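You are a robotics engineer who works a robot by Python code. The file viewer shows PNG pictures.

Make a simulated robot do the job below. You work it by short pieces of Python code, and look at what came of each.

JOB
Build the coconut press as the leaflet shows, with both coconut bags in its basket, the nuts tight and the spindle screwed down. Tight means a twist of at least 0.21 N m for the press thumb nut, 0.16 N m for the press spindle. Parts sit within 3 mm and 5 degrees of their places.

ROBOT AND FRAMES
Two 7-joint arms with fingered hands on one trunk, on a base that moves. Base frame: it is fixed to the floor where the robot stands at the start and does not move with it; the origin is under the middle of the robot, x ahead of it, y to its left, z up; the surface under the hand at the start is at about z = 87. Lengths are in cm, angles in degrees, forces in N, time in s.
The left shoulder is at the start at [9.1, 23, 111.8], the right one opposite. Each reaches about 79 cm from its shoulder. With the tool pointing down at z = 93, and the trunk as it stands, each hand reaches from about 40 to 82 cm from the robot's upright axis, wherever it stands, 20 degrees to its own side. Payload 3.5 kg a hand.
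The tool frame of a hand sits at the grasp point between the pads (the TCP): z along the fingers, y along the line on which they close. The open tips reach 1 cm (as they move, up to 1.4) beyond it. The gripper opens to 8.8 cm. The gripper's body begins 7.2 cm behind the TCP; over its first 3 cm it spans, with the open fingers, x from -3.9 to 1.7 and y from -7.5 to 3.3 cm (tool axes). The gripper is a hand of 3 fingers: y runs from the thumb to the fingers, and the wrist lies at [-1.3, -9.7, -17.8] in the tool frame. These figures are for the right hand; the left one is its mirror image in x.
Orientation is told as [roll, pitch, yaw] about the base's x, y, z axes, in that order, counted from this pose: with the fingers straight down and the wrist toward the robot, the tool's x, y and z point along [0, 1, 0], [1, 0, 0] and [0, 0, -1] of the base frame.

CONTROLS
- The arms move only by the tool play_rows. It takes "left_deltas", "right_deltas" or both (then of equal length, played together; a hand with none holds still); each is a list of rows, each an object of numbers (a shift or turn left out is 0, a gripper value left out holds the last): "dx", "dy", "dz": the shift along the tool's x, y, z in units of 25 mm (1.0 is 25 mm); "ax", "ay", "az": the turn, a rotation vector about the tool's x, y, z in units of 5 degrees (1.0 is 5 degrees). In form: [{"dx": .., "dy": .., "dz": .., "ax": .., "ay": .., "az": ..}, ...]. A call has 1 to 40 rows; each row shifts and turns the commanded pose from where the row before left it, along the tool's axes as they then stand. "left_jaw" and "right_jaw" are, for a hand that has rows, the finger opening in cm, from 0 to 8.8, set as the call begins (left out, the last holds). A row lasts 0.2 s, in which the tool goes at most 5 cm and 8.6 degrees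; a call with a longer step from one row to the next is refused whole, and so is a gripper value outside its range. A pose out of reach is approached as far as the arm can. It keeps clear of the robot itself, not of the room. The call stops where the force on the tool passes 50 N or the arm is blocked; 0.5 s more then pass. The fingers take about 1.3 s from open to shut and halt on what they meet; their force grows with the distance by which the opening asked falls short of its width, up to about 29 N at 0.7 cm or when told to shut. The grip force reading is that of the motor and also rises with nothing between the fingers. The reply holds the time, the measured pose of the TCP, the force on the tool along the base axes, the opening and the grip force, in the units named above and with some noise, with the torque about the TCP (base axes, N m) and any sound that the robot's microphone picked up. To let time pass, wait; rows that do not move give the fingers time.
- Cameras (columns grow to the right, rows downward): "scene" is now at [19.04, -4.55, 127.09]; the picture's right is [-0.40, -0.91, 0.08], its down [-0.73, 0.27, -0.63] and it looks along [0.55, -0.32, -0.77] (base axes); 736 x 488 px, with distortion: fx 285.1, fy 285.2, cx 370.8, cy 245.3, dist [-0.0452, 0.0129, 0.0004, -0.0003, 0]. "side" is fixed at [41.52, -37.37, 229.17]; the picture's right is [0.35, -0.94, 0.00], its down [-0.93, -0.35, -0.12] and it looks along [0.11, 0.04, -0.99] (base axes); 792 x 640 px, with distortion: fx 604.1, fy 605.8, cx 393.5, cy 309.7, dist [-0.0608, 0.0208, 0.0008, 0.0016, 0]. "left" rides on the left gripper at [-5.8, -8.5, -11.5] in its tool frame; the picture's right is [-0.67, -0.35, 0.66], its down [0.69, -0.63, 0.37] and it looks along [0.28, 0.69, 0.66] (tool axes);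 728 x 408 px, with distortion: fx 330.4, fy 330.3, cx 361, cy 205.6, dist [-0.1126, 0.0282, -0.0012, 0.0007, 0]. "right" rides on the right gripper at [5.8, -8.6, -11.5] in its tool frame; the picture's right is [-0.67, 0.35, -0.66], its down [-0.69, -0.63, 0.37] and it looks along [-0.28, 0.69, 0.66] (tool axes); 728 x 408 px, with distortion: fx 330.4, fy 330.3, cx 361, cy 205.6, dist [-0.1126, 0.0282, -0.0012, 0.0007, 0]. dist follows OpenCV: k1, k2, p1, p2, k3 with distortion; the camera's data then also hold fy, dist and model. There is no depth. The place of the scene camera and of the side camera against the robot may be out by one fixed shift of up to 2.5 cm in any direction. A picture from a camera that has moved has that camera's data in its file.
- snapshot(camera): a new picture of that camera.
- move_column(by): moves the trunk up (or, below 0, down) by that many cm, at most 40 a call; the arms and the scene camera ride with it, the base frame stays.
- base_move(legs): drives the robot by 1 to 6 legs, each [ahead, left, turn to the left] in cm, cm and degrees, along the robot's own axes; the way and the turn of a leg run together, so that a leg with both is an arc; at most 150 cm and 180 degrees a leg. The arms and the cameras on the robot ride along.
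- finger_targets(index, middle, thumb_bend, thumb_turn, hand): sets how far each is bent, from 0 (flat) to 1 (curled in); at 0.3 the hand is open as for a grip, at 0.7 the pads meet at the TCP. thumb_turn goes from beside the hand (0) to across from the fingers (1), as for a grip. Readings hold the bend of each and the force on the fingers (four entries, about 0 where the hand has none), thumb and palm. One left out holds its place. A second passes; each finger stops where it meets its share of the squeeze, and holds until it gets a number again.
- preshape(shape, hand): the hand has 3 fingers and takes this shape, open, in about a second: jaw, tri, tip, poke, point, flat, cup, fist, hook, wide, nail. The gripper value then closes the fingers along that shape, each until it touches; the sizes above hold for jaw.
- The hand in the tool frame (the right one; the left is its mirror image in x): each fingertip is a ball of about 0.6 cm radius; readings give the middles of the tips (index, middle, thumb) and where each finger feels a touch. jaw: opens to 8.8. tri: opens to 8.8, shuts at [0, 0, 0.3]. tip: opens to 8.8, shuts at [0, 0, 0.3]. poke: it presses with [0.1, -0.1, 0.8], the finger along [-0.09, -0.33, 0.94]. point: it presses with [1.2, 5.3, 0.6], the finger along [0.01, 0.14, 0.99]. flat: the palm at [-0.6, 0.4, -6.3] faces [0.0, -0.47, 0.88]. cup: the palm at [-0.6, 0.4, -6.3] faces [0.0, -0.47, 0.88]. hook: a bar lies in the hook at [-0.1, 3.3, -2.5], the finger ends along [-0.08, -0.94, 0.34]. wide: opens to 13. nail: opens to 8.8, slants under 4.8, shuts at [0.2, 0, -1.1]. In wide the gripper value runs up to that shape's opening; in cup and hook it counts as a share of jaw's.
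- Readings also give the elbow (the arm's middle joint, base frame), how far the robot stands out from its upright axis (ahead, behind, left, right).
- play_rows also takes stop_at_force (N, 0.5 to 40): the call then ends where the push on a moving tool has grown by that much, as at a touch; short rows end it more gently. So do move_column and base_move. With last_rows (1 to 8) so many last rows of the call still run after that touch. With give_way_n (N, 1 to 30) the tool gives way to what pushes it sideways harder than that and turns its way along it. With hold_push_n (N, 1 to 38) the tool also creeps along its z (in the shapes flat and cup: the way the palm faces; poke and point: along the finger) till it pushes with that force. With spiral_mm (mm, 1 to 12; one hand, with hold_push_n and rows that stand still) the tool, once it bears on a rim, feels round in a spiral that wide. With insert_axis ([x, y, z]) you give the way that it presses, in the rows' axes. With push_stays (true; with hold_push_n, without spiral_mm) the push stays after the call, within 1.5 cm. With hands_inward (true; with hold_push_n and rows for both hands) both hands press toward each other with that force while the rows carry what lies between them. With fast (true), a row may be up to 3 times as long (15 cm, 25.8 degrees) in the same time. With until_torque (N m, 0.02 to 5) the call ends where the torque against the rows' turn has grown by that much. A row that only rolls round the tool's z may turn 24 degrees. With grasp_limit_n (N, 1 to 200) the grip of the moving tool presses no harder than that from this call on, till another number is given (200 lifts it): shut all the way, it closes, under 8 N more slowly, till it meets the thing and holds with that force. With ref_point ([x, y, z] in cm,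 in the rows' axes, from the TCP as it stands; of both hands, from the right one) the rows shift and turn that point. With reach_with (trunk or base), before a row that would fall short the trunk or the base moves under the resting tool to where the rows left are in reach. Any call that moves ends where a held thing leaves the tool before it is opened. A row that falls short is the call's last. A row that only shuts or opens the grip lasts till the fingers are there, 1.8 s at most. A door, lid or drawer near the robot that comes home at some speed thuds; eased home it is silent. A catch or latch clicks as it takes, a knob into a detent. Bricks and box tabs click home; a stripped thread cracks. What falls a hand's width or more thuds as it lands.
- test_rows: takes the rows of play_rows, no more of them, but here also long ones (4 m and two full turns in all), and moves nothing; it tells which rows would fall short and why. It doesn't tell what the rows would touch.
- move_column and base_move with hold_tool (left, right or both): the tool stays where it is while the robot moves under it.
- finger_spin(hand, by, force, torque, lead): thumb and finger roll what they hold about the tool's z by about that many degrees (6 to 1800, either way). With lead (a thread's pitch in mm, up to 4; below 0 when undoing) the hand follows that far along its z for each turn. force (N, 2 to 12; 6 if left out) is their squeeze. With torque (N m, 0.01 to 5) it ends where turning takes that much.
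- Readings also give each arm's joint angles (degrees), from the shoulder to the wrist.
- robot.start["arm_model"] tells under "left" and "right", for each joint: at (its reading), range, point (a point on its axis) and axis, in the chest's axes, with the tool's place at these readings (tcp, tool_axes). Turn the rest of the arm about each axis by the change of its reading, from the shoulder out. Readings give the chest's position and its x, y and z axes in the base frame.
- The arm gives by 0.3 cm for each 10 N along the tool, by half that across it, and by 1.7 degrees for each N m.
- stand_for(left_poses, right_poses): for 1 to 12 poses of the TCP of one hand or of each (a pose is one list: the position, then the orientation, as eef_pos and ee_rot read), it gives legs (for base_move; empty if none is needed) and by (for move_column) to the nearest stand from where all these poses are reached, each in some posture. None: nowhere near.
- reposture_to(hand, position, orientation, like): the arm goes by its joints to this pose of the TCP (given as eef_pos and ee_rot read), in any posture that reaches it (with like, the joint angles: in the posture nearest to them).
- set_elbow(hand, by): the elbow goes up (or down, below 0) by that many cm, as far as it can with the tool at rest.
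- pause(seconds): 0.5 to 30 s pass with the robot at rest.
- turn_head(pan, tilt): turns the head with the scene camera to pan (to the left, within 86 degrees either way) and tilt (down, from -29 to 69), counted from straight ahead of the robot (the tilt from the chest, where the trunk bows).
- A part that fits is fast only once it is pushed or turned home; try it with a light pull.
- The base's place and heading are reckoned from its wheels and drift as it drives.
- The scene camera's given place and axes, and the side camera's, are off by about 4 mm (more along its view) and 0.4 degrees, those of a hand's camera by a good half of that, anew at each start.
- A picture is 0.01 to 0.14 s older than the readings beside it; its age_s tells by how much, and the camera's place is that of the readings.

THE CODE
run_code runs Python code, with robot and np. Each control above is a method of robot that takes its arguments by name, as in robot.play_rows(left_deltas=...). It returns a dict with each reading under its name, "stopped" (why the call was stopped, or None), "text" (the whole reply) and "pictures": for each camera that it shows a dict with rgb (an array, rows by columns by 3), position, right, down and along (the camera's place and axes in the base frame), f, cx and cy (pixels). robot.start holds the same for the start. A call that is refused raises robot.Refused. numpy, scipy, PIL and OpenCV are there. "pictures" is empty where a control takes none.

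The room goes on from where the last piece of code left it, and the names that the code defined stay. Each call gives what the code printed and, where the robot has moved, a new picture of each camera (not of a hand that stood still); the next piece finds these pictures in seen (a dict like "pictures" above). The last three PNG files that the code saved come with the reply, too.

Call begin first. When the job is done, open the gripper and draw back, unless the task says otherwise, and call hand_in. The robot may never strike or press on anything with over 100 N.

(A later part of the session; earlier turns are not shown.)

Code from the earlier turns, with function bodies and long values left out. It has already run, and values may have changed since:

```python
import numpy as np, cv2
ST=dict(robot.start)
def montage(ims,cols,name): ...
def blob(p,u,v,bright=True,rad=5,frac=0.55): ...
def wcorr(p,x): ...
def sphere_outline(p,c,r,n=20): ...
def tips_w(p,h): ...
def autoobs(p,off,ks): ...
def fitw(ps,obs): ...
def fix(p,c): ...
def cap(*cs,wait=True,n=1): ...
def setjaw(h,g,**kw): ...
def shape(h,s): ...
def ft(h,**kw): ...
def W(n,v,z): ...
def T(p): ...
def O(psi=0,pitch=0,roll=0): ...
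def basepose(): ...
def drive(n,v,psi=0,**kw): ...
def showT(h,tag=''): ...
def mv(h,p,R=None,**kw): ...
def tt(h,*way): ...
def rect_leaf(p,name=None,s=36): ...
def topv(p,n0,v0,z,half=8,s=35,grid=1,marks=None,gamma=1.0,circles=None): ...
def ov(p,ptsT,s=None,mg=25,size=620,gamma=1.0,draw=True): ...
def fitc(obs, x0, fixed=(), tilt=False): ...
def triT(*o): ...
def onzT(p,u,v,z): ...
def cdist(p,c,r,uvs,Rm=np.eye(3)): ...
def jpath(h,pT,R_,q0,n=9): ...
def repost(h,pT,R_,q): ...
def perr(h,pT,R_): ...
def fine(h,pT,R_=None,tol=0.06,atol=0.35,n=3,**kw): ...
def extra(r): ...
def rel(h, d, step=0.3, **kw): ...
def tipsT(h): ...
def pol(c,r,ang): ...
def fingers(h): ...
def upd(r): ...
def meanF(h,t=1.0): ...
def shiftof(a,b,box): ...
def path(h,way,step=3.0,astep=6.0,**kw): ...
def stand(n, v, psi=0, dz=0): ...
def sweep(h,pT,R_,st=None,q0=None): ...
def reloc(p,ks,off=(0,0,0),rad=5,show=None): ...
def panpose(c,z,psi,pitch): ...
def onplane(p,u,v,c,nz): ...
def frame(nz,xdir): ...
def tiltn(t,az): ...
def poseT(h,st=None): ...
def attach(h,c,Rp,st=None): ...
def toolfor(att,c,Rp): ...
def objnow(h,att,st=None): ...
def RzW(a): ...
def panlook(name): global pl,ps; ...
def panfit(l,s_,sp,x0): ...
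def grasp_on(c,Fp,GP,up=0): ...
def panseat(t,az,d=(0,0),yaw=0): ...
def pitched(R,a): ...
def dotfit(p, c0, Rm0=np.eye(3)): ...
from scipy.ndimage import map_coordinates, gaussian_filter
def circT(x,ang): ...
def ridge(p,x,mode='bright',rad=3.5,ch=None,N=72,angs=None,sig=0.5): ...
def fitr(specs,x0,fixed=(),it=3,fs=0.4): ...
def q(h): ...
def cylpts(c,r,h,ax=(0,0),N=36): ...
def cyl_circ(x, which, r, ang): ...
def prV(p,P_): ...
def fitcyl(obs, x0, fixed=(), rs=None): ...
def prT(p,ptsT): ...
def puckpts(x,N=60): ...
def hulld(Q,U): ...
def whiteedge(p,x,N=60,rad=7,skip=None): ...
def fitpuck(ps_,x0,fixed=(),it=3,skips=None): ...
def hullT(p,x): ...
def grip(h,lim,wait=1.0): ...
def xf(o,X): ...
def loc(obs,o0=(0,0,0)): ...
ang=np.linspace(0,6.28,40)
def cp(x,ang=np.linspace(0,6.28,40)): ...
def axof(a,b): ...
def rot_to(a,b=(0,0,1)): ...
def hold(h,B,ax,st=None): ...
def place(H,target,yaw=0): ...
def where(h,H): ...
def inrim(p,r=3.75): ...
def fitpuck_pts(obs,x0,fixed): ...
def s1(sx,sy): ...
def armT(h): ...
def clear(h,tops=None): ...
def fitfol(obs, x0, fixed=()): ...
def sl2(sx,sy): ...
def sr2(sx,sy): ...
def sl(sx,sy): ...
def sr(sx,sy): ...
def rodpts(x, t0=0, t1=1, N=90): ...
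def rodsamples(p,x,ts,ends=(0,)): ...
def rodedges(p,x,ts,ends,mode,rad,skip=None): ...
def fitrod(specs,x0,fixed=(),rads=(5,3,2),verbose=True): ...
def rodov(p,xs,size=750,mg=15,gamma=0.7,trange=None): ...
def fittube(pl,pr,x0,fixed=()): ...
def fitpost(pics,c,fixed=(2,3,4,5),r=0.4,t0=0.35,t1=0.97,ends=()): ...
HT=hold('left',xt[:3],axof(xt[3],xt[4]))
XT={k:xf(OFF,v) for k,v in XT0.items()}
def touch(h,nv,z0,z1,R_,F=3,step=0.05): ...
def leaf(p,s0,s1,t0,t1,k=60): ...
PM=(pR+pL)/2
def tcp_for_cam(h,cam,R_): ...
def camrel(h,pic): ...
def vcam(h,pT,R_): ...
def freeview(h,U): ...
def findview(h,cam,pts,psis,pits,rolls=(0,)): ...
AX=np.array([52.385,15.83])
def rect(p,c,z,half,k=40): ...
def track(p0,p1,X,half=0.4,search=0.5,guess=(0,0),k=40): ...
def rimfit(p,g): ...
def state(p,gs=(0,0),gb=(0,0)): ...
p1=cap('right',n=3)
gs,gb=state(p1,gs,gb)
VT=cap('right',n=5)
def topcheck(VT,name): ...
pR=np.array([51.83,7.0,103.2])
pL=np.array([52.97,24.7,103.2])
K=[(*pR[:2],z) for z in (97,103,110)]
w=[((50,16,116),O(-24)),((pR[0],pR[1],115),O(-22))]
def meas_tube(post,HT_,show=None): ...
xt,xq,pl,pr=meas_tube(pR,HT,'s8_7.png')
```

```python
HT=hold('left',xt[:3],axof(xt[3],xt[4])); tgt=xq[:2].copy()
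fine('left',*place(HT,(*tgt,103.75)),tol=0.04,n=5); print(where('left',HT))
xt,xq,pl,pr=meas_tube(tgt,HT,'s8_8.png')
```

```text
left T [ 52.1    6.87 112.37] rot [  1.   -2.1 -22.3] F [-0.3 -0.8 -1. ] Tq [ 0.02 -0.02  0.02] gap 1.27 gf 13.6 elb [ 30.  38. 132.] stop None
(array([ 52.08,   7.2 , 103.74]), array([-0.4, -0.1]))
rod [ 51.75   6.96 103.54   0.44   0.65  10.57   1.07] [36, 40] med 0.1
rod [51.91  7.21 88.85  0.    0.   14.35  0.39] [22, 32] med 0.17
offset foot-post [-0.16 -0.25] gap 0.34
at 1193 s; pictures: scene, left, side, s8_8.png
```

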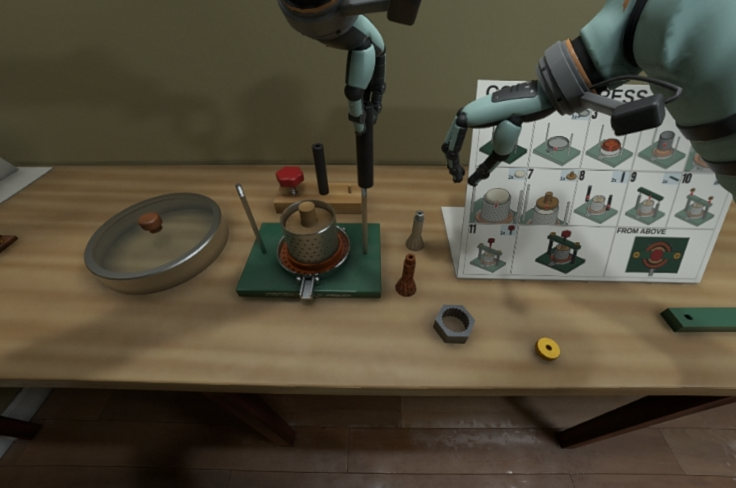

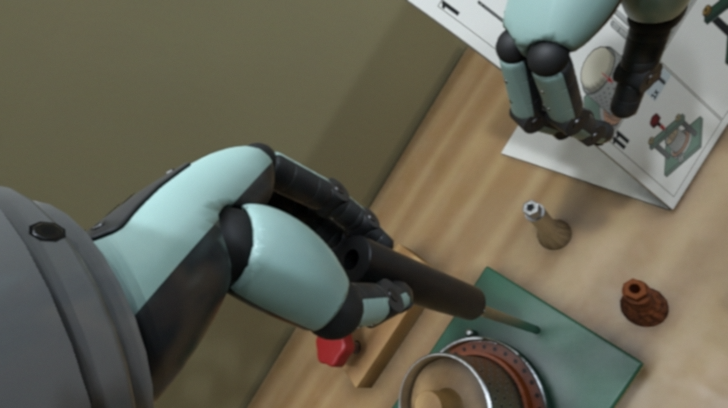

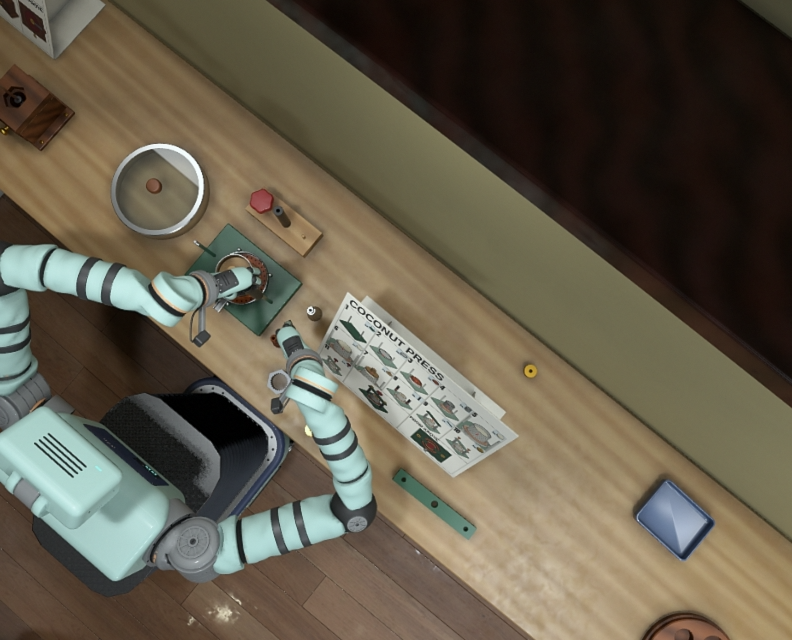

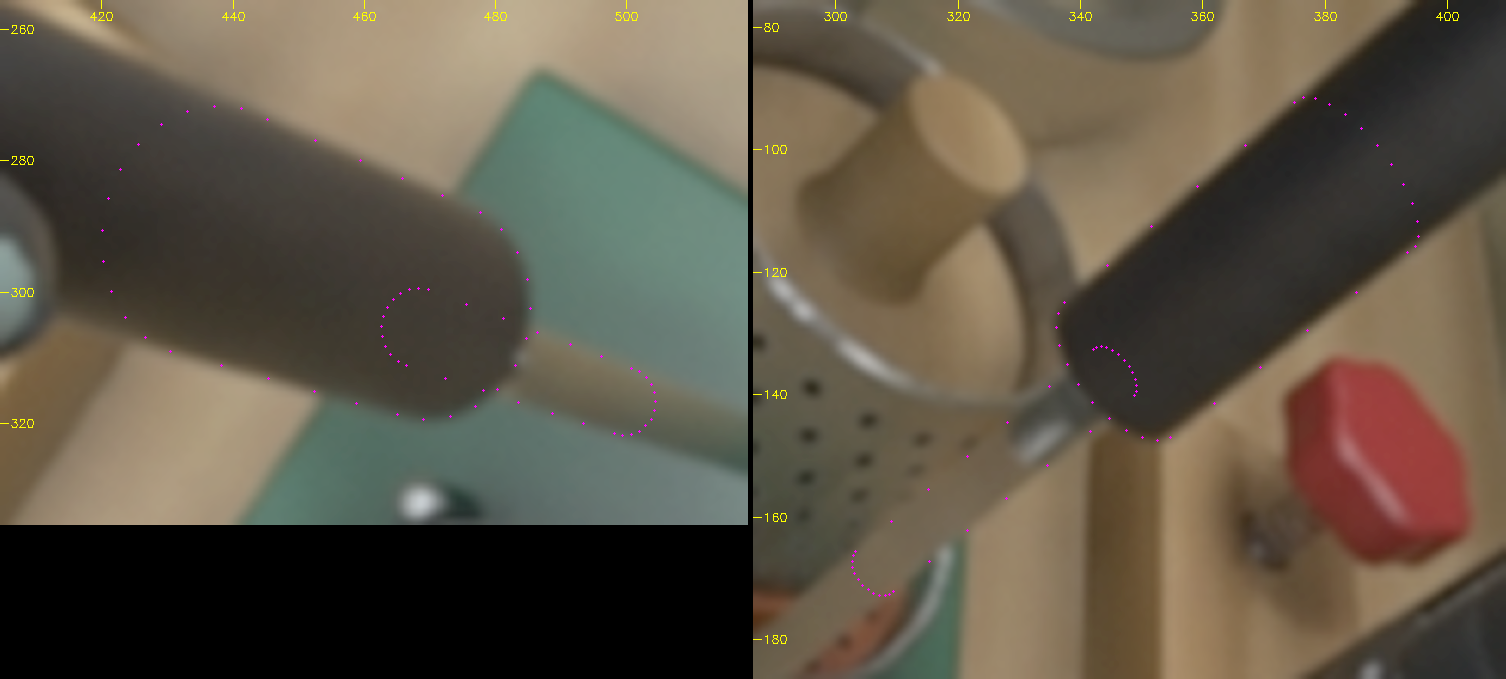

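```python
rel('left',(0,0,0.6),step=0.15)
def foot_px(p):
    g=gaussian_filter(p['rgb'].astype(float).mean(2),0.6)
    def edge(x0,y0,dx,dy,L=14):
        s=np.arange(0,L,0.1); f=gaussian_filter(np.gradient(map_coordinates(g,[y0+s*dy,x0+s*dx],order=1)),3); return round(float(s[np.argmax(f)]),1)
    return edge(460,287,0.3,-0.95),edge(455,308,-0.3,0.95),edge(472,297,0.98,-0.2,18),edge(402,297,1,0,16)
for k in range(8):
    if k<4: upd(robot.pause(seconds=0.6))
    else: upd(robot.play_rows(left_deltas=[{}]*2))
    p_=cap('left',wait=False); print(k,foot_px(p_),np.round(ST['left_bend'],3),ST['left_finger forces'],ST['left_finger_force'])
```

```text
left T [ 52.     6.97 112.97] rot [  1.   -2.1 -22.3] F [ 0.  -0.1  0.2] Tq [0.01 0.03 0.06] gap 1.27 gf 14.2 elb [ 30.  38. 132.] stop None
0 (6.5, 8.0, 11.7, 0.0) [0.66 0.66 0.6  1.  ] [10.9, 3.7, 0.0, 0.0, 13.1, 0.0] 13.7
1 (6.3, 7.9, 11.7, 0.0) [0.66 0.66 0.6  1.  ] [10.9, 3.8, 0.0, 0.0, 13.1, 0.0] 14.2
2 (6.4, 8.0, 11.7, 0.0) [0.66 0.66 0.6  1.  ] [10.8, 3.8, 0.0, 0.0, 13.1, 0.1] 13.3
3 (6.4, 8.0, 11.7, 0.0) [0.66 0.66 0.6  1.  ] [10.9, 3.8, 0.0, 0.0, 13.1, 0.1] 13.8
4 (6.3, 7.9, 11.7, 0.0) [0.66 0.66 0.6  1.  ] [10.9, 3.8, 0.0, 0.0, 13.2, 0.0] 13.8
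5 (6.1, 7.9, 11.7, 0.0) [0.66 0.66 0.6  1.  ] [10.9, 3.8, 0.0, 0.0, 13.0, 0.0] 14.0
6 (6.6, 7.9, 11.8, 0.0) [0.66 0.66 0.6  1.  ] [11.0, 3.8, 0.0, 0.0, 13.1, 0.0] 13.7
7 (6.2, 7.9, 11.7, 0.0) [0.66 0.66 0.6  1.  ] [10.9, 3.7, 0.0, 0.0, 13.0, 0.1] 14.4
at 1199 s; pictures: scene, left, side
```

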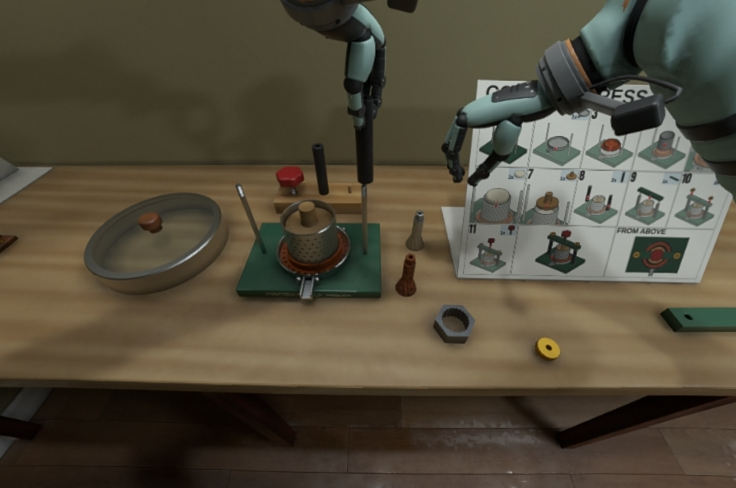

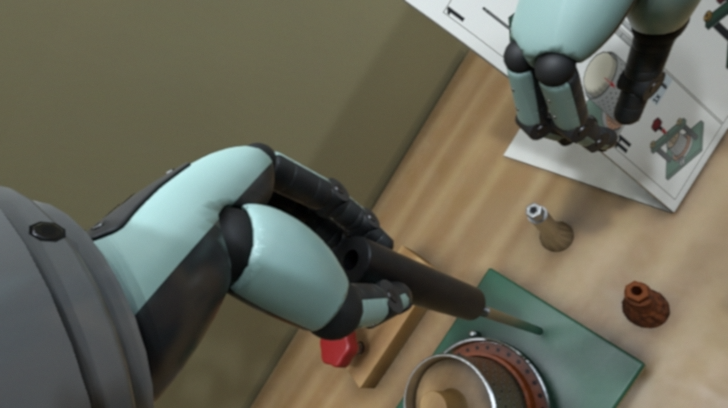

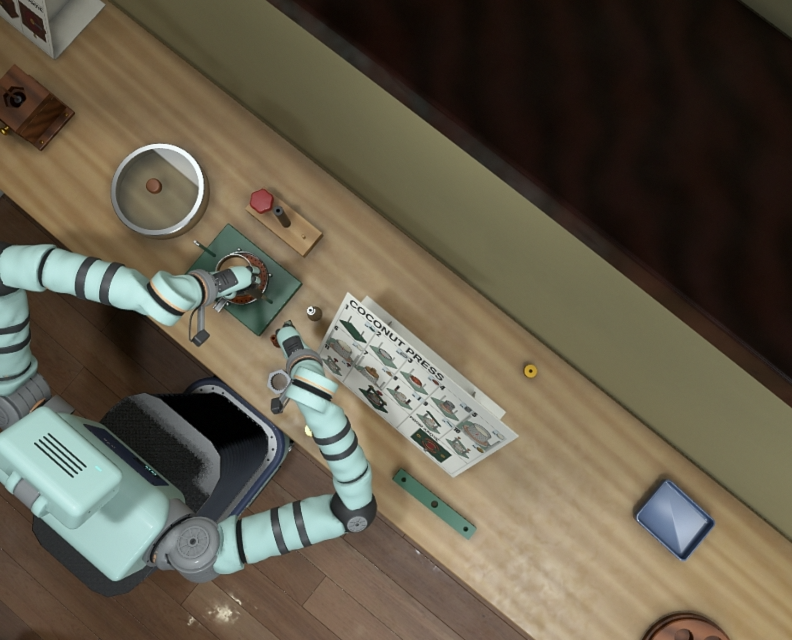

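```python
def servo_tube(post,gapt=0.45,tol=0.06,n=6,show=None):
    global HT
    for k in range(n):
        xt,xq,pl,pr=meas_tube(post,HT); HT=hold('left',xt[:3],axof(xt[3],xt[4])); post=xq[:2]
        e=xq[:2]-xt[:2]; dz=103.2+gapt-xt[2]
        if np.linalg.norm(e)<tol and abs(dz)<0.25: break
        rel('left',(e[0],e[1],dz if abs(dz)>0.15 else 0),step=0.06)
    return xt,xq
HT=hold('left',xt[:3]+(poseT('left')[0]-np.array([52.1,6.87,112.37])),axof(xt[3],xt[4]))
xt,xq=servo_tube(tgt)
```

```text
rod [ 51.84   7.04 104.13   0.81   0.97  10.57   1.07] [33, 38] med 0.12
rod [51.95  7.26 88.85  0.    0.   14.35  0.41] [22, 30] med 0.18
offset foot-post [-0.1  -0.23] gap 0.93
 left T [ 52.26   6.98 112.51] rot [  1.   -2.1 -22.3] F [-0.2  0.6 -0.6] Tq [0.04 0.   0.02] gap 1.27 gf 13.9 elb [ 30.  38. 131.] stop None
rod [ 51.84   6.96 103.82   0.39   0.68  10.57   1.05] [35, 40] med 0.1
rod [51.8   7.05 88.85  0.    0.   14.35  0.38] [28, 31] med 0.18
offset foot-post [ 0.04 -0.09] gap 0.62
 left T [ 52.09   7.15 112.39] rot [  1.   -2.  -22.2] F [-0.  -0.6  0. ] Tq [0.02 0.01 0.02] gap 1.27 gf 13.7 elb [ 30.  38. 131.] stop None
rod [ 51.82   7.19 103.6    0.53   0.69  10.57   1.06] [28, 39] med 0.13
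rod [51.85  7.13 88.85  0.    0.   14.35  0.4 ] [23, 31] med 0.13
offset foot-post [-0.04  0.05] gap 0.4
 left T [ 52.14   7.07 112.38] rot [  1.   -2.  -22.3] F [-0.7 -0.5  0. ] Tq [-0.01 -0.01  0.02] gap 1.27 gf 14.2 elb [ 30.  38. 132.] stop None
rod [ 51.82   7.05 103.67   0.32   0.7   10.57   1.05] [35, 40] med 0.08
rod [51.82  7.09 88.85  0.    0.   14.35  0.39] [26, 35] med 0.18
offset foot-post [ 0.   -0.04] gap 0.47
at 1205 s; pictures: scene, left, side
```

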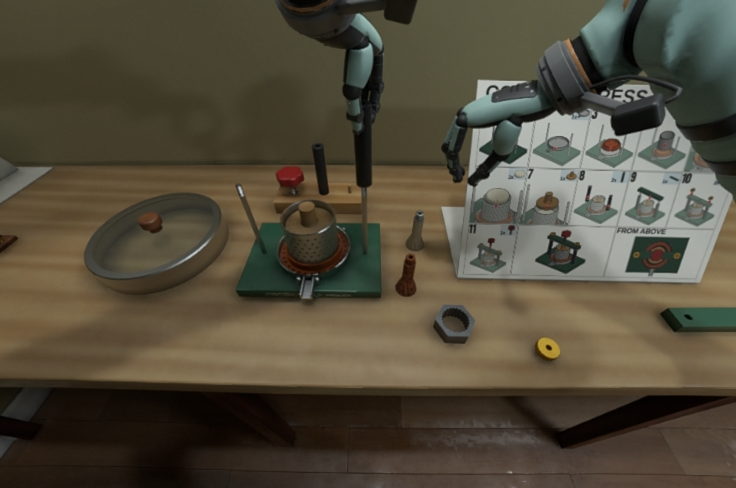

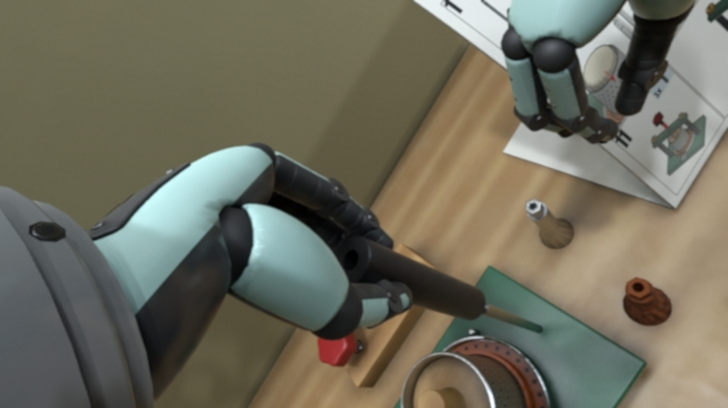

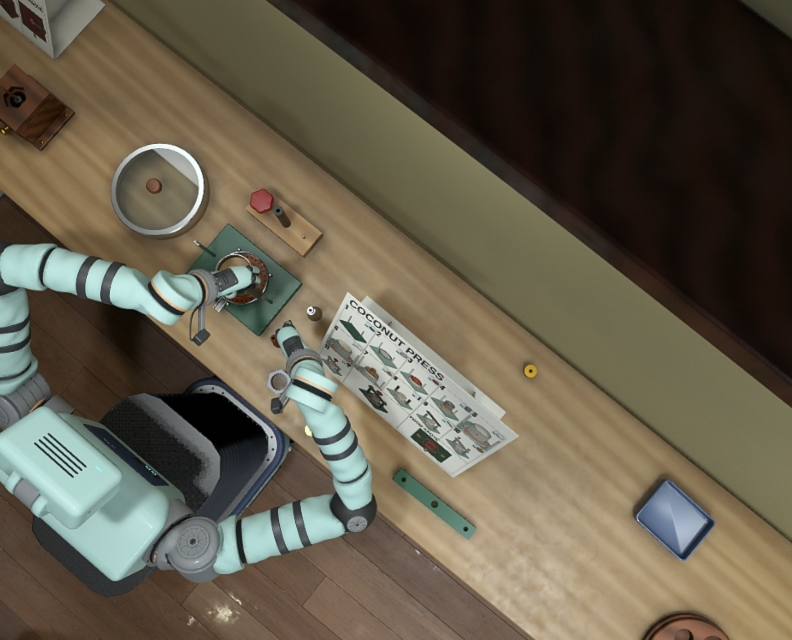

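```python
rel('left',(0,0.02,-1.3),step=0.06,stop_at_force=3.2); fingers('left')
xt,xq,pl,pr=meas_tube(xq[:2],HT,'s8_9.png')
```

```text
>> stopped in row 8 (left hand): the force on the tool changed by as much as was asked; the commanded pose now lies on the row's line, as far along as the tool got
 left T [ 52.25   7.1  112.2 ] rot [  1.   -2.2 -22.2] F [0.8 0.1 2. ] Tq [-0.    0.04 -0.01] gap 1.35 gf 13.5 elb [ 30.  38. 131.] stop stopped in row 8 (left hand): the force on the tool changed by as much as was asked; the commanded pose now lies on the row's line, as far along as the tool got
   gap 1.35 gf 13.5 ff [11.1, 4.2, 0.1, 0.0, 13.9, 0.1] tips [[-0.63, 1.11, 0.35], [0.91, 0.89, 0.36], [-0.04, -1.6, 0.15]] touch [[-0.51, 0.84, 0.3], [0.56, 0.66, 0.36], [-0.13, -1.28, 0.19]]
rod [ 52.15   7.48 103.38  -0.54  -1.03  10.57   1.07] [33, 40] med 0.18
rod [51.94  7.25 88.85  0.    0.   14.35  0.39] [24, 31] med 0.19
offset foot-post [0.21 0.23] gap 0.18
at 1207 s; pictures: scene, side, s8_9.png
```

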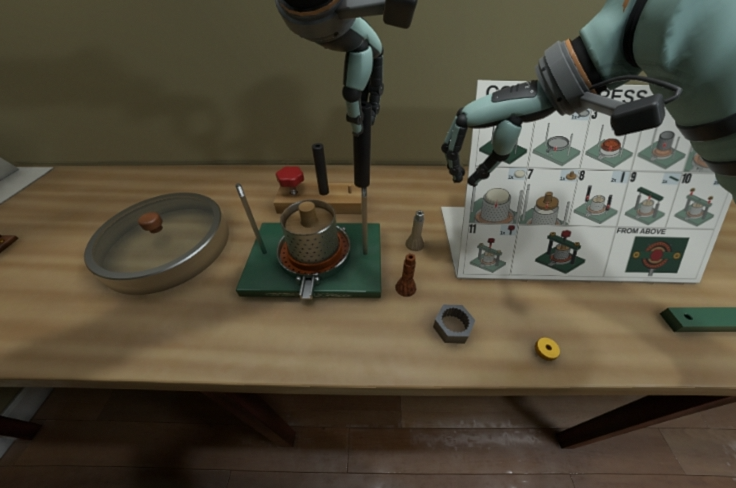

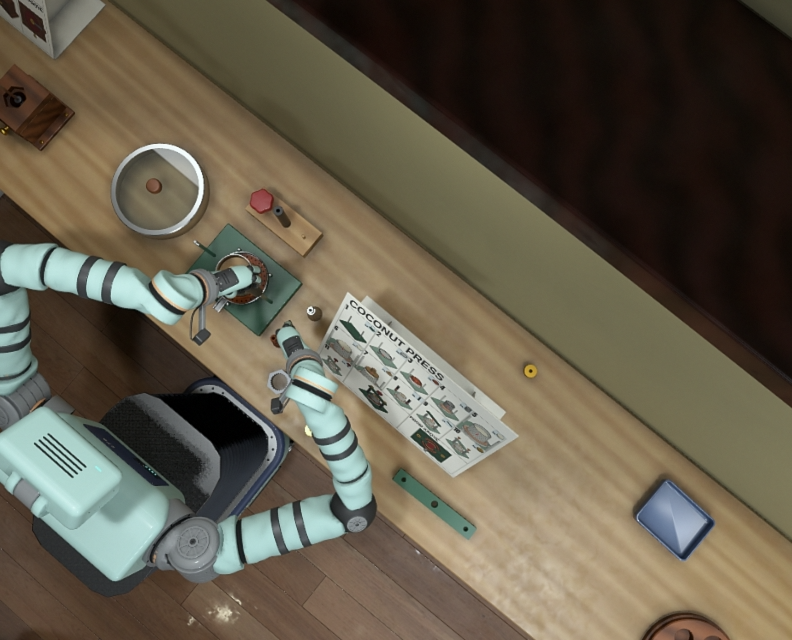

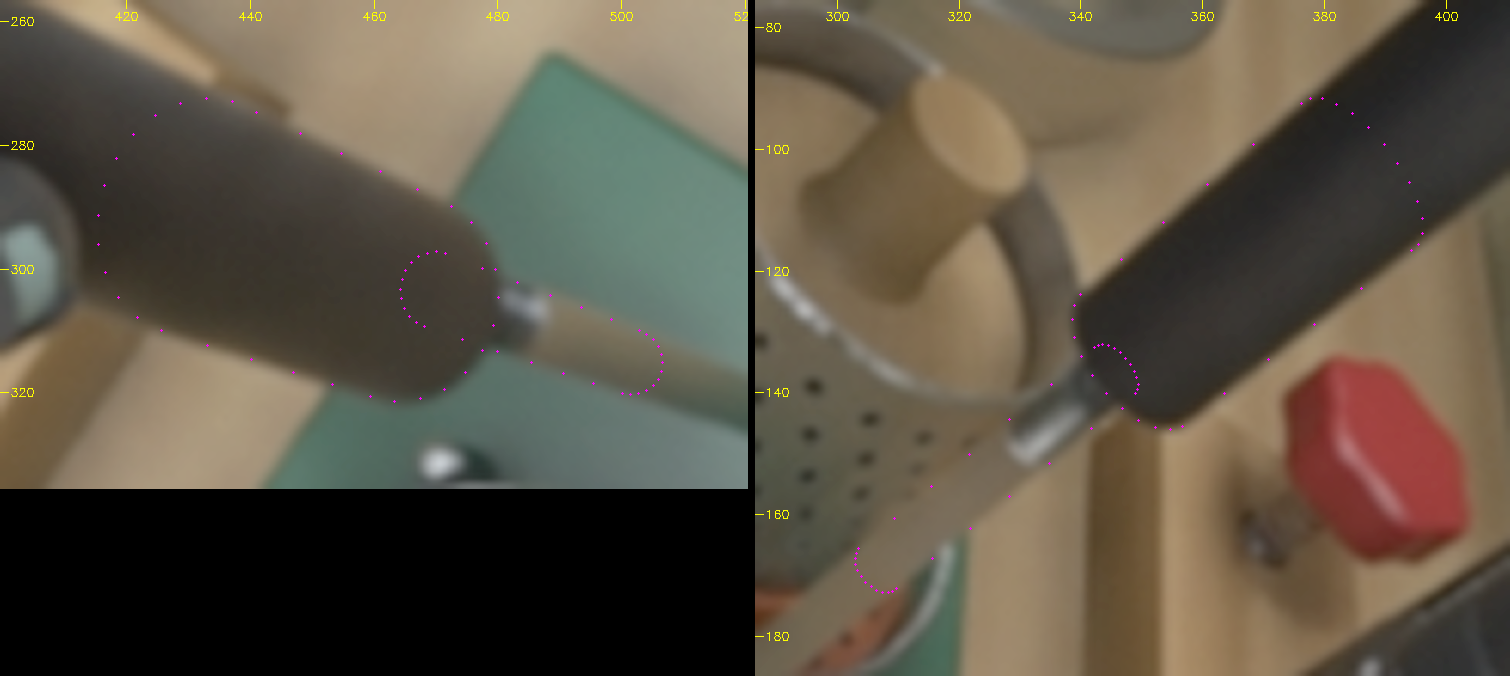

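```python
HT=hold('left',xt[:3],axof(xt[3],xt[4]))
rel('left',(-0.15,-0.15,0.22),step=0.05)
xt,xq=servo_tube(xq[:2],gapt=0.38,tol=0.045)
print(foot_px(cap('left')))
rel('left',(0,0,-1.0),step=0.04,stop_at_force=3.0); fingers('left')
xt,xq,pl,pr=meas_tube(xq[:2],HT,'s8_10.png'); print(foot_px(pl))
```

```text
left T [ 52.     6.86 112.26] rot [  1.   -2.2 -22.2] F [ 1.2 -0.8 -0.7] Tq [0.01 0.01 0.02] gap 1.3 gf 14.2 elb [ 30.  38. 131.] stop None
rod [ 51.77   6.99 103.52   0.23   0.68  10.57   1.06] [36, 40] med 0.09
rod [51.86  7.14 88.85  0.    0.   14.35  0.4 ] [22, 34] med 0.11
offset foot-post [-0.09 -0.15] gap 0.32
 left T [ 52.04   7.16 112.31] rot [  1.1  -1.9 -22.3] F [ 0.9  0.1 -0.9] Tq [ 0.   -0.01  0.04] gap 1.3 gf 14.1 elb [ 30.  38. 131.] stop None
rod [ 51.88   7.13 103.58   0.2    0.65  10.57   1.06] [35, 39] med 0.11
rod [51.84  7.11 88.85  0.    0.   14.35  0.38] [26, 34] med 0.21
offset foot-post [0.05 0.01] gap 0.38
 left T [ 52.06   7.12 112.32] rot [  1.   -2.1 -22.2] F [ 0.2  0.1 -0.6] Tq [-0.01  0.01  0.  ] gap 1.3 gf 14.0 elb [ 30.  38. 131.] stop None
rod [ 51.83   7.15 103.61   0.22   0.7   10.57   1.06] [34, 40] med 0.09
rod [51.82  7.08 88.85  0.    0.   14.35  0.4 ] [25, 35] med 0.13
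offset foot-post [0.01 0.07] gap 0.41
 left T [ 52.22   7.02 112.2 ] rot [  1.   -2.1 -22.3] F [ 0.2 -0.2 -0.8] Tq [-0.03  0.01  0.01] gap 1.3 gf 14.1 elb [ 30.  38. 131.] stop None
rod [ 51.85   7.07 103.57   0.33   0.74  10.57   1.06] [34, 40] med 0.1
rod [51.82  7.09 88.85  0.    0.   14.35  0.39] [25, 35] med 0.18
offset foot-post [ 0.03 -0.02] gap 0.37
(5.7, 8.7, 10.6, 0.0)
 left T [ 52.14   7.1  111.34] rot [  1.   -2.  -22.2] F [-0.3 -0.3 -0.5] Tq [-0.01  0.02 -0.04] gap 1.28 gf 13.5 elb [ 31.  38. 131.] stop None
   gap 1.28 gf 13.5 ff [10.2, 6.9, 0.0, 0.0, 13.1, 0.0] tips [[-0.47, 1.1, 0.35], [0.82, 0.97, 0.39], [0.06, -1.65, 0.19]] touch [[-0.48, 0.8, 0.28], [0.56, 0.69, 0.39], [0.14, -1.25, 0.19]]
rod [ 51.85   7.13 102.51   1.59   1.56  10.57   1.07] [36, 39] med 0.13
rod [51.91  7.21 88.85  0.    0.   14.35  0.4 ] [23, 25] med 0.14
offset foot-post [-0.06 -0.08] gap -0.69
(5.9, 7.9, 11.8, 15.9)
at 1219 s; pictures: scene, left, side, s8_10.png
```

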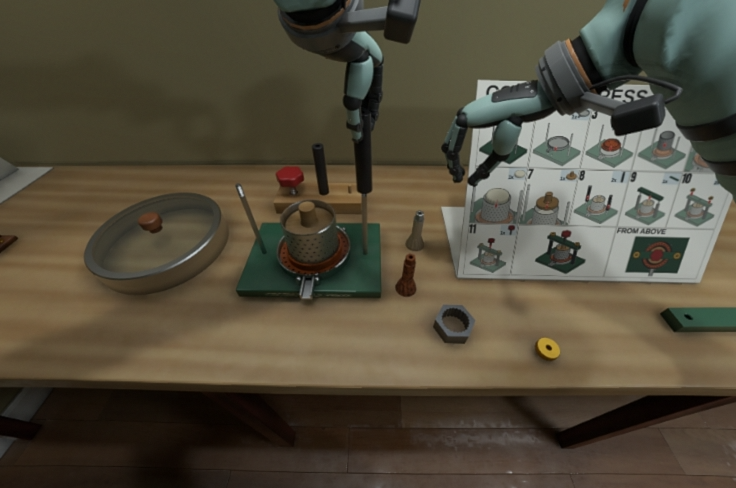

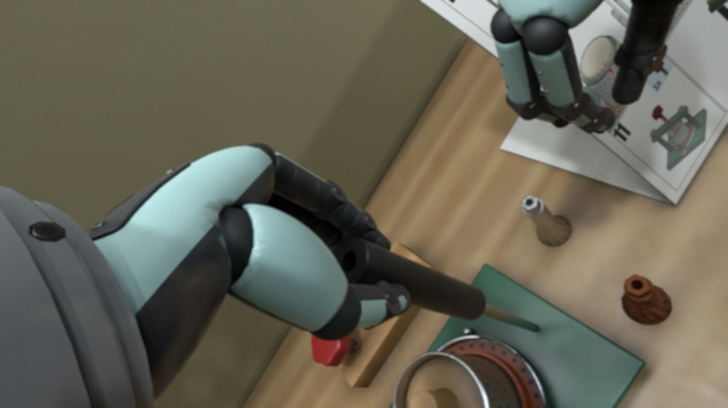

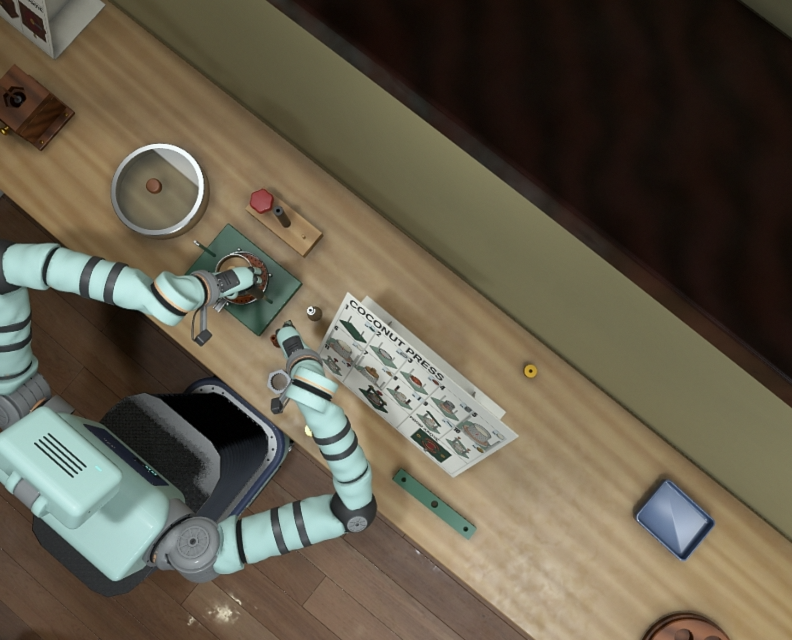

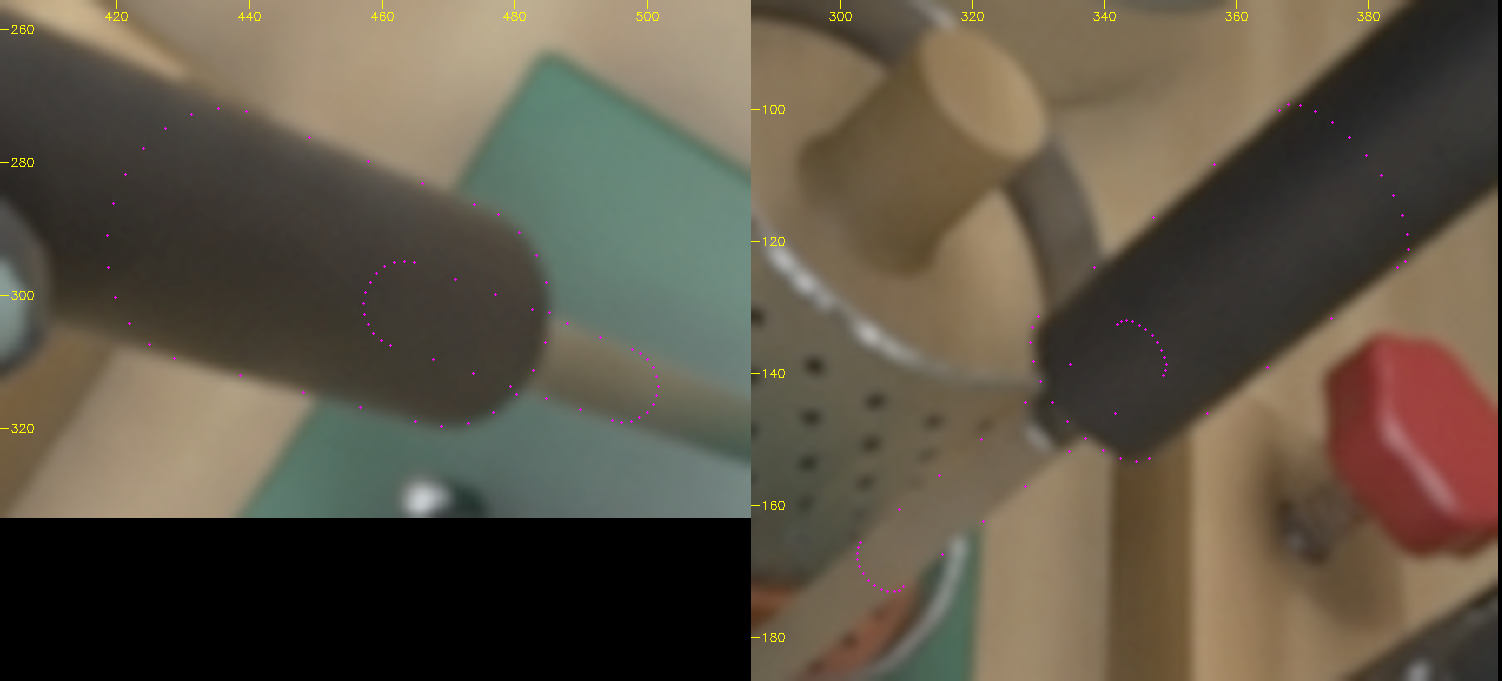

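```python
rel('left',(-0.2,-0.2,-1.2),step=0.08,stop_at_force=5); fingers('left')
for k in range(4):
    if ST['stopped']: break
    z=poseT('left')[0][2]; dz=max(-3.6,98.4-z)
    if dz>-0.1: break
    rel('left',(0,0,dz),step=0.2,stop_at_force=5); fingers('left')
print(meanF('left',0.8))
pl,pr=cap('left','right',n=2)
pts=[(*pR[:2]+d,z) for d in (np.array([3,3]),np.array([-3,-3]),np.array([3,-3]),np.array([-3,3])) for z in (89,105)]
montage([ov(pl,pts,size=650,draw=False,gamma=0.7),ov(pr,pts,size=650,draw=False,gamma=0.7)],2,'s8_11.png')
```

```text
left T [ 51.92   6.83 110.34] rot [  0.9  -2.1 -22.2] F [ 0.9 -0.2  0.2] Tq [ 0.02 -0.02  0.03] gap 1.31 gf 13.9 elb [ 31.  38. 131.] stop None
   gap 1.31 gf 13.9 ff [10.2, 6.9, 0.0, 0.0, 12.9, 0.1] tips [[-0.47, 1.1, 0.35], [0.82, 0.97, 0.39], [0.01, -1.62, 0.19]] touch [[-0.41, 0.77, 0.29], [0.54, 0.73, 0.42], [-0.01, -1.3, 0.2]]
 left T [ 51.95   6.79 106.52] rot [  1.1  -2.2 -22.3] F [2.4 0.3 1.3] Tq [-0.01 -0.06  0.02] gap 1.3 gf 14.6 elb [ 32.  38. 130.] stop None
   gap 1.3 gf 14.6 ff [10.0, 8.5, 0.0, 0.1, 13.1, 0.0] tips [[-0.47, 1.1, 0.35], [0.82, 0.97, 0.39], [0.01, -1.62, 0.19]] touch [[-0.37, 0.77, 0.29], [0.65, 0.73, 0.34], [0.04, -1.19, 0.23]]
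 left T [ 51.9    6.97 102.96] rot [  0.9  -2.1 -22.2] F [4.7 2.1 1.8] Tq [-0.   -0.02  0.04] gap 1.41 gf 14.0 elb [ 32.  38. 129.] stop None
   gap 1.41 gf 14.0 ff [10.1, 8.2, 0.0, 0.1, 11.2, 0.1] tips [[-0.62, 1.17, 0.45], [0.87, 1.07, 0.35], [-0.04, -1.54, 0.24]] touch [[-0.43, 0.86, 0.23], [0.61, 0.75, 0.21], [0.03, -1.21, 0.16]]
 left T [52.13  6.96 99.49] rot [  1.   -2.2 -22.3] F [ 5.7 -0.   2.6] Tq [-0.   -0.02  0.  ] gap 1.28 gf 14.2 elb [ 33.  38. 127.] stop None
   gap 1.28 gf 14.2 ff [11.4, 7.3, 0.0, 0.1, 11.8, 0.0] tips [[-0.62, 1.17, 0.45], [0.87, 1.07, 0.35], [-0.16, -1.46, 0.25]] touch [[-0.45, 0.89, 0.46], [0.61, 0.81, 0.29], [-0.11, -1.16, 0.13]]
 left T [52.02  7.03 98.33] rot [  1.   -2.1 -22.3] F [4.5 1.  1.9] Tq [-0.01 -0.03 -0.03] gap 1.26 gf 14.3 elb [ 34.  37. 126.] stop None
   gap 1.26 gf 14.3 ff [11.0, 6.8, 0.0, 0.1, 12.3, 0.0] tips [[-0.62, 1.17, 0.45], [0.87, 1.07, 0.35], [-0.16, -1.46, 0.25]] touch [[-0.52, 0.93, 0.3], [0.64, 0.78, 0.33], [-0.04, -1.06, 0.31]]
(array([ 2.88, -0.11,  0.8 ]), array([-0.01, -0.03, -0.01]))
at 1237 s; pictures: scene, left, side, s8_11.png
```

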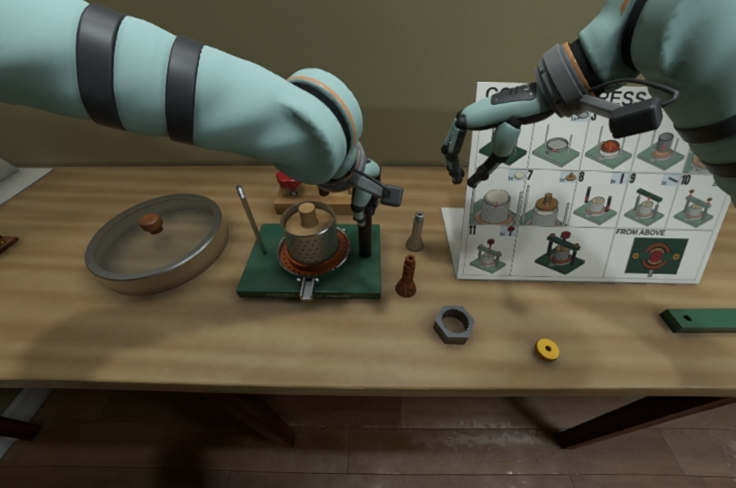

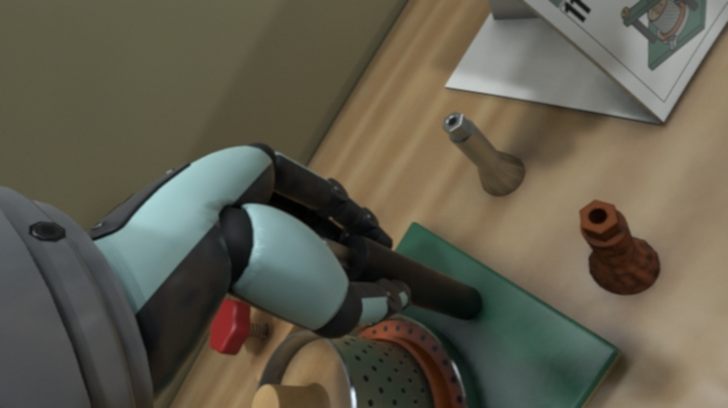

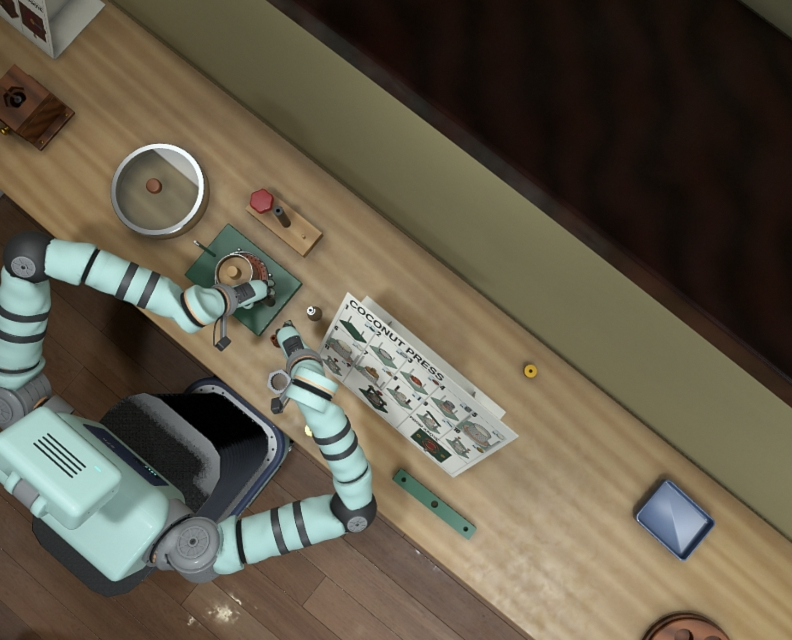

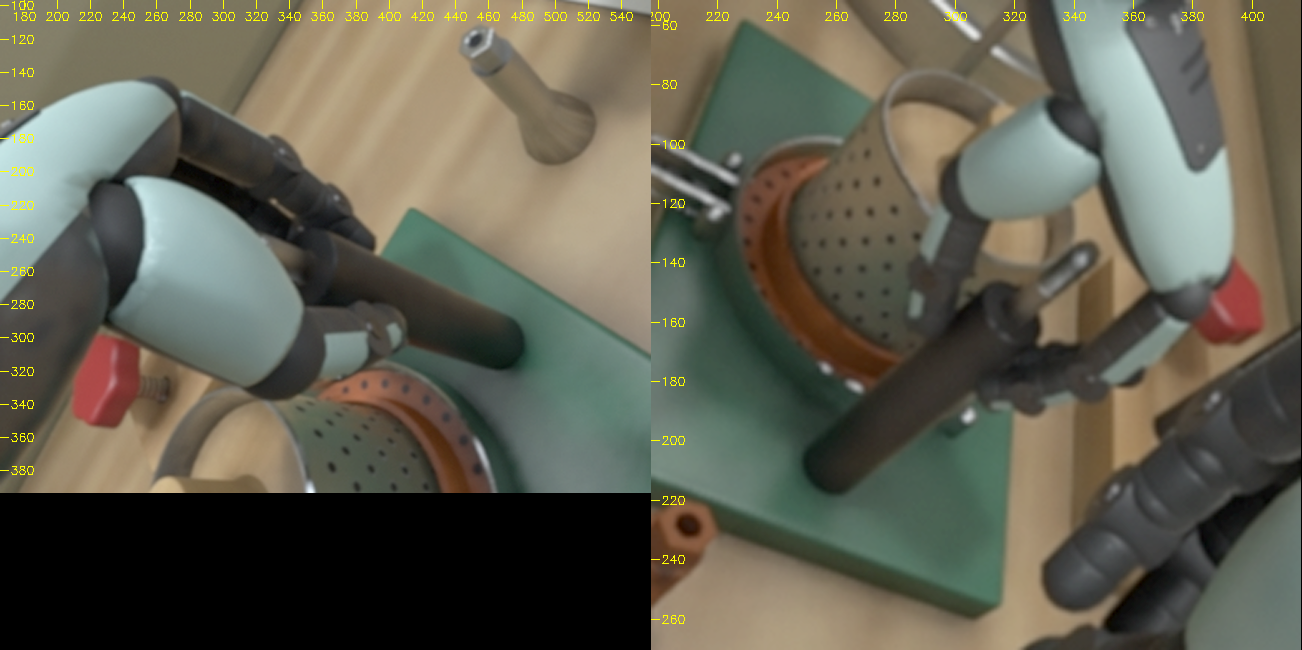

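```python
rel('left',(0.08,0.02,-0.8),step=0.06,stop_at_force=4); print(meanF('left',0.8))
setjaw('left',4.2); upd(robot.pause(seconds=0.6)); fingers('left'); print(tipsT('left'))
p,R=poseT('left')
rel('left',(0,0,8),step=0.6,stop_at_force=4)
s1=XT['sp1']; print(s1)
w=[((62,13,109),O(-20)),((s1[0]-2.5,s1[1]+2,105),O(-20))]
print(tt('left',*w,((s1[0],s1[1],98.5),O(-20)),((s1[0],s1[1],116),O(-20)),((pL[0],pL[1],116),O(-15)),((pL[0],pL[1],98),O(-15))))
```

```text
>> stopped in row 10 (left hand): the force on the tool changed by as much as was asked; the commanded pose now lies on the row's line, as far along as the tool got
 left T [51.97  7.04 97.81] rot [  1.   -2.1 -22.3] F [3.7 0.  1.3] Tq [0.04 0.   0.  ] gap 1.33 gf 14.4 elb [ 34.  37. 126.] stop stopped in row 10 (left hand): the force on the tool changed by as much as was asked; the commanded pose now lies on the row's line, as far along as the tool got
(array([ 5.28, -1.  ,  2.8 ]), array([-0.  , -0.06, -0.04]))
   gap 4.17 gf 0.1 ff [0.0, 0.0, 0.0, 0.0, 0.1, 0.1] tips [[-0.47, 2.68, 0.33], [1.03, 2.64, 0.32], [-0.01, -2.89, 0.22]] touch None
[[54.26  5.62 97.57]
 [54.79  7.02 97.6 ]
 [49.28  8.16 97.48]]
 left T [ 51.8    6.97 105.91] rot [  1.   -2.1 -22.3] F [-0.1  0.8  0.8] Tq [0.02 0.02 0.  ] gap 4.17 gf 0.1 elb [ 32.  38. 129.] stop None
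[ 68.94  15.01 100.38]
every row is in reach
at 1247 s; pictures: scene, left, side
```

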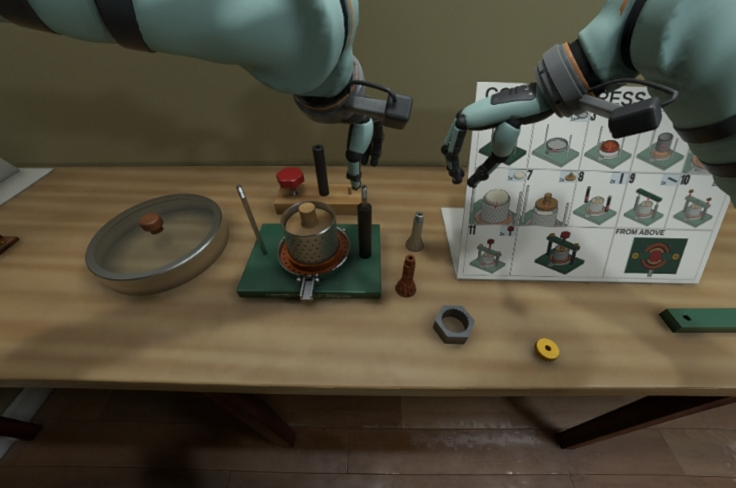

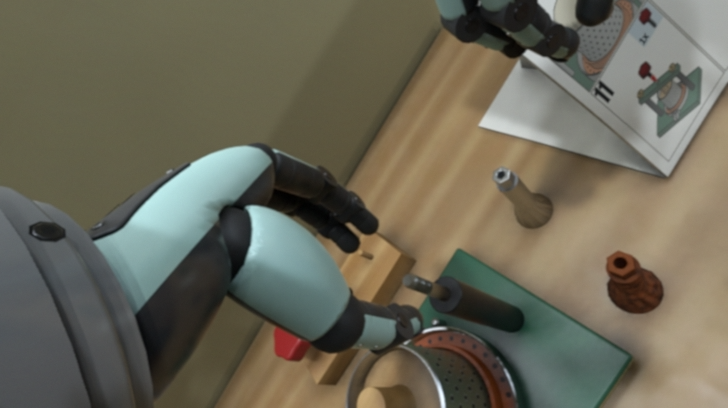

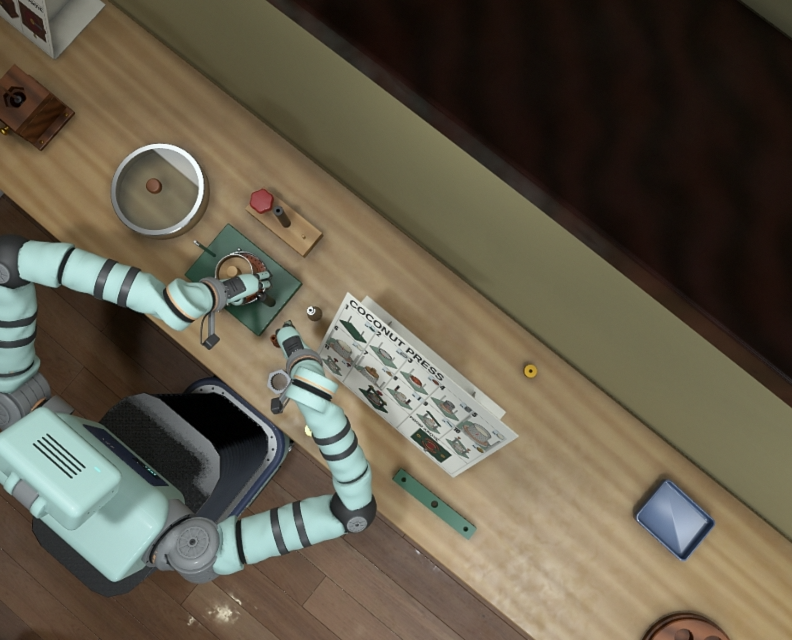

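```python
path('left',w,step=2); clear('left')
S1=cap('left',n=3)
U=prT(S1,[s1])[0]; h1=onzT(S1,*blob(S1,*U,bright=False,rad=9),100.4); print(U,h1)
fine('left',(h1[0],h1[1]-0.1,102.6),O(-20))
S2=cap('left',n=3); U=prT(S2,[h1])[0]; h2=onzT(S2,*blob(S2,*U,bright=False,rad=9),100.4); print(h2)
pts=list(circT((h2[0],h2[1],100.4,1.1),ang[::2]))+list(circT((h2[0],h2[1],89.85,1.1),ang[::2]))
montage([ov(S1,pts,size=600,gamma=0.7),ov(S2,pts,size=600,gamma=0.7)],2,'s8_12.png')
```

```text
left T [ 66.45  17.12 104.91] rot [ -0.3   0.1 -19.9] F [-0.1 -0.3 -0.7] Tq [-0.    0.01  0.01] gap 4.18 gf 0.1 elb [ 35.  40. 123.] stop None
  axis dist {'postR': 22.4, 'postL': 17.7, 'sp1': 20.9, 'sp2': 22.8} elbow [ 35.2  40.  123. ] wrist [ 57.4  21.8 123. ]
[415.88 235.15] [ 68.93  15.1  100.4 ]
 left T [ 68.96  14.97 102.46] rot [ -0.2   0.3 -19.9] F [ 0.8 -0.2 -0.1] Tq [-0.03  0.01  0.02] gap 4.18 gf 0.1 elb [ 37.  36. 121.] stop None
[ 68.93  15.14 100.4 ]
at 1253 s; pictures: scene, left, side, s8_12.png
```

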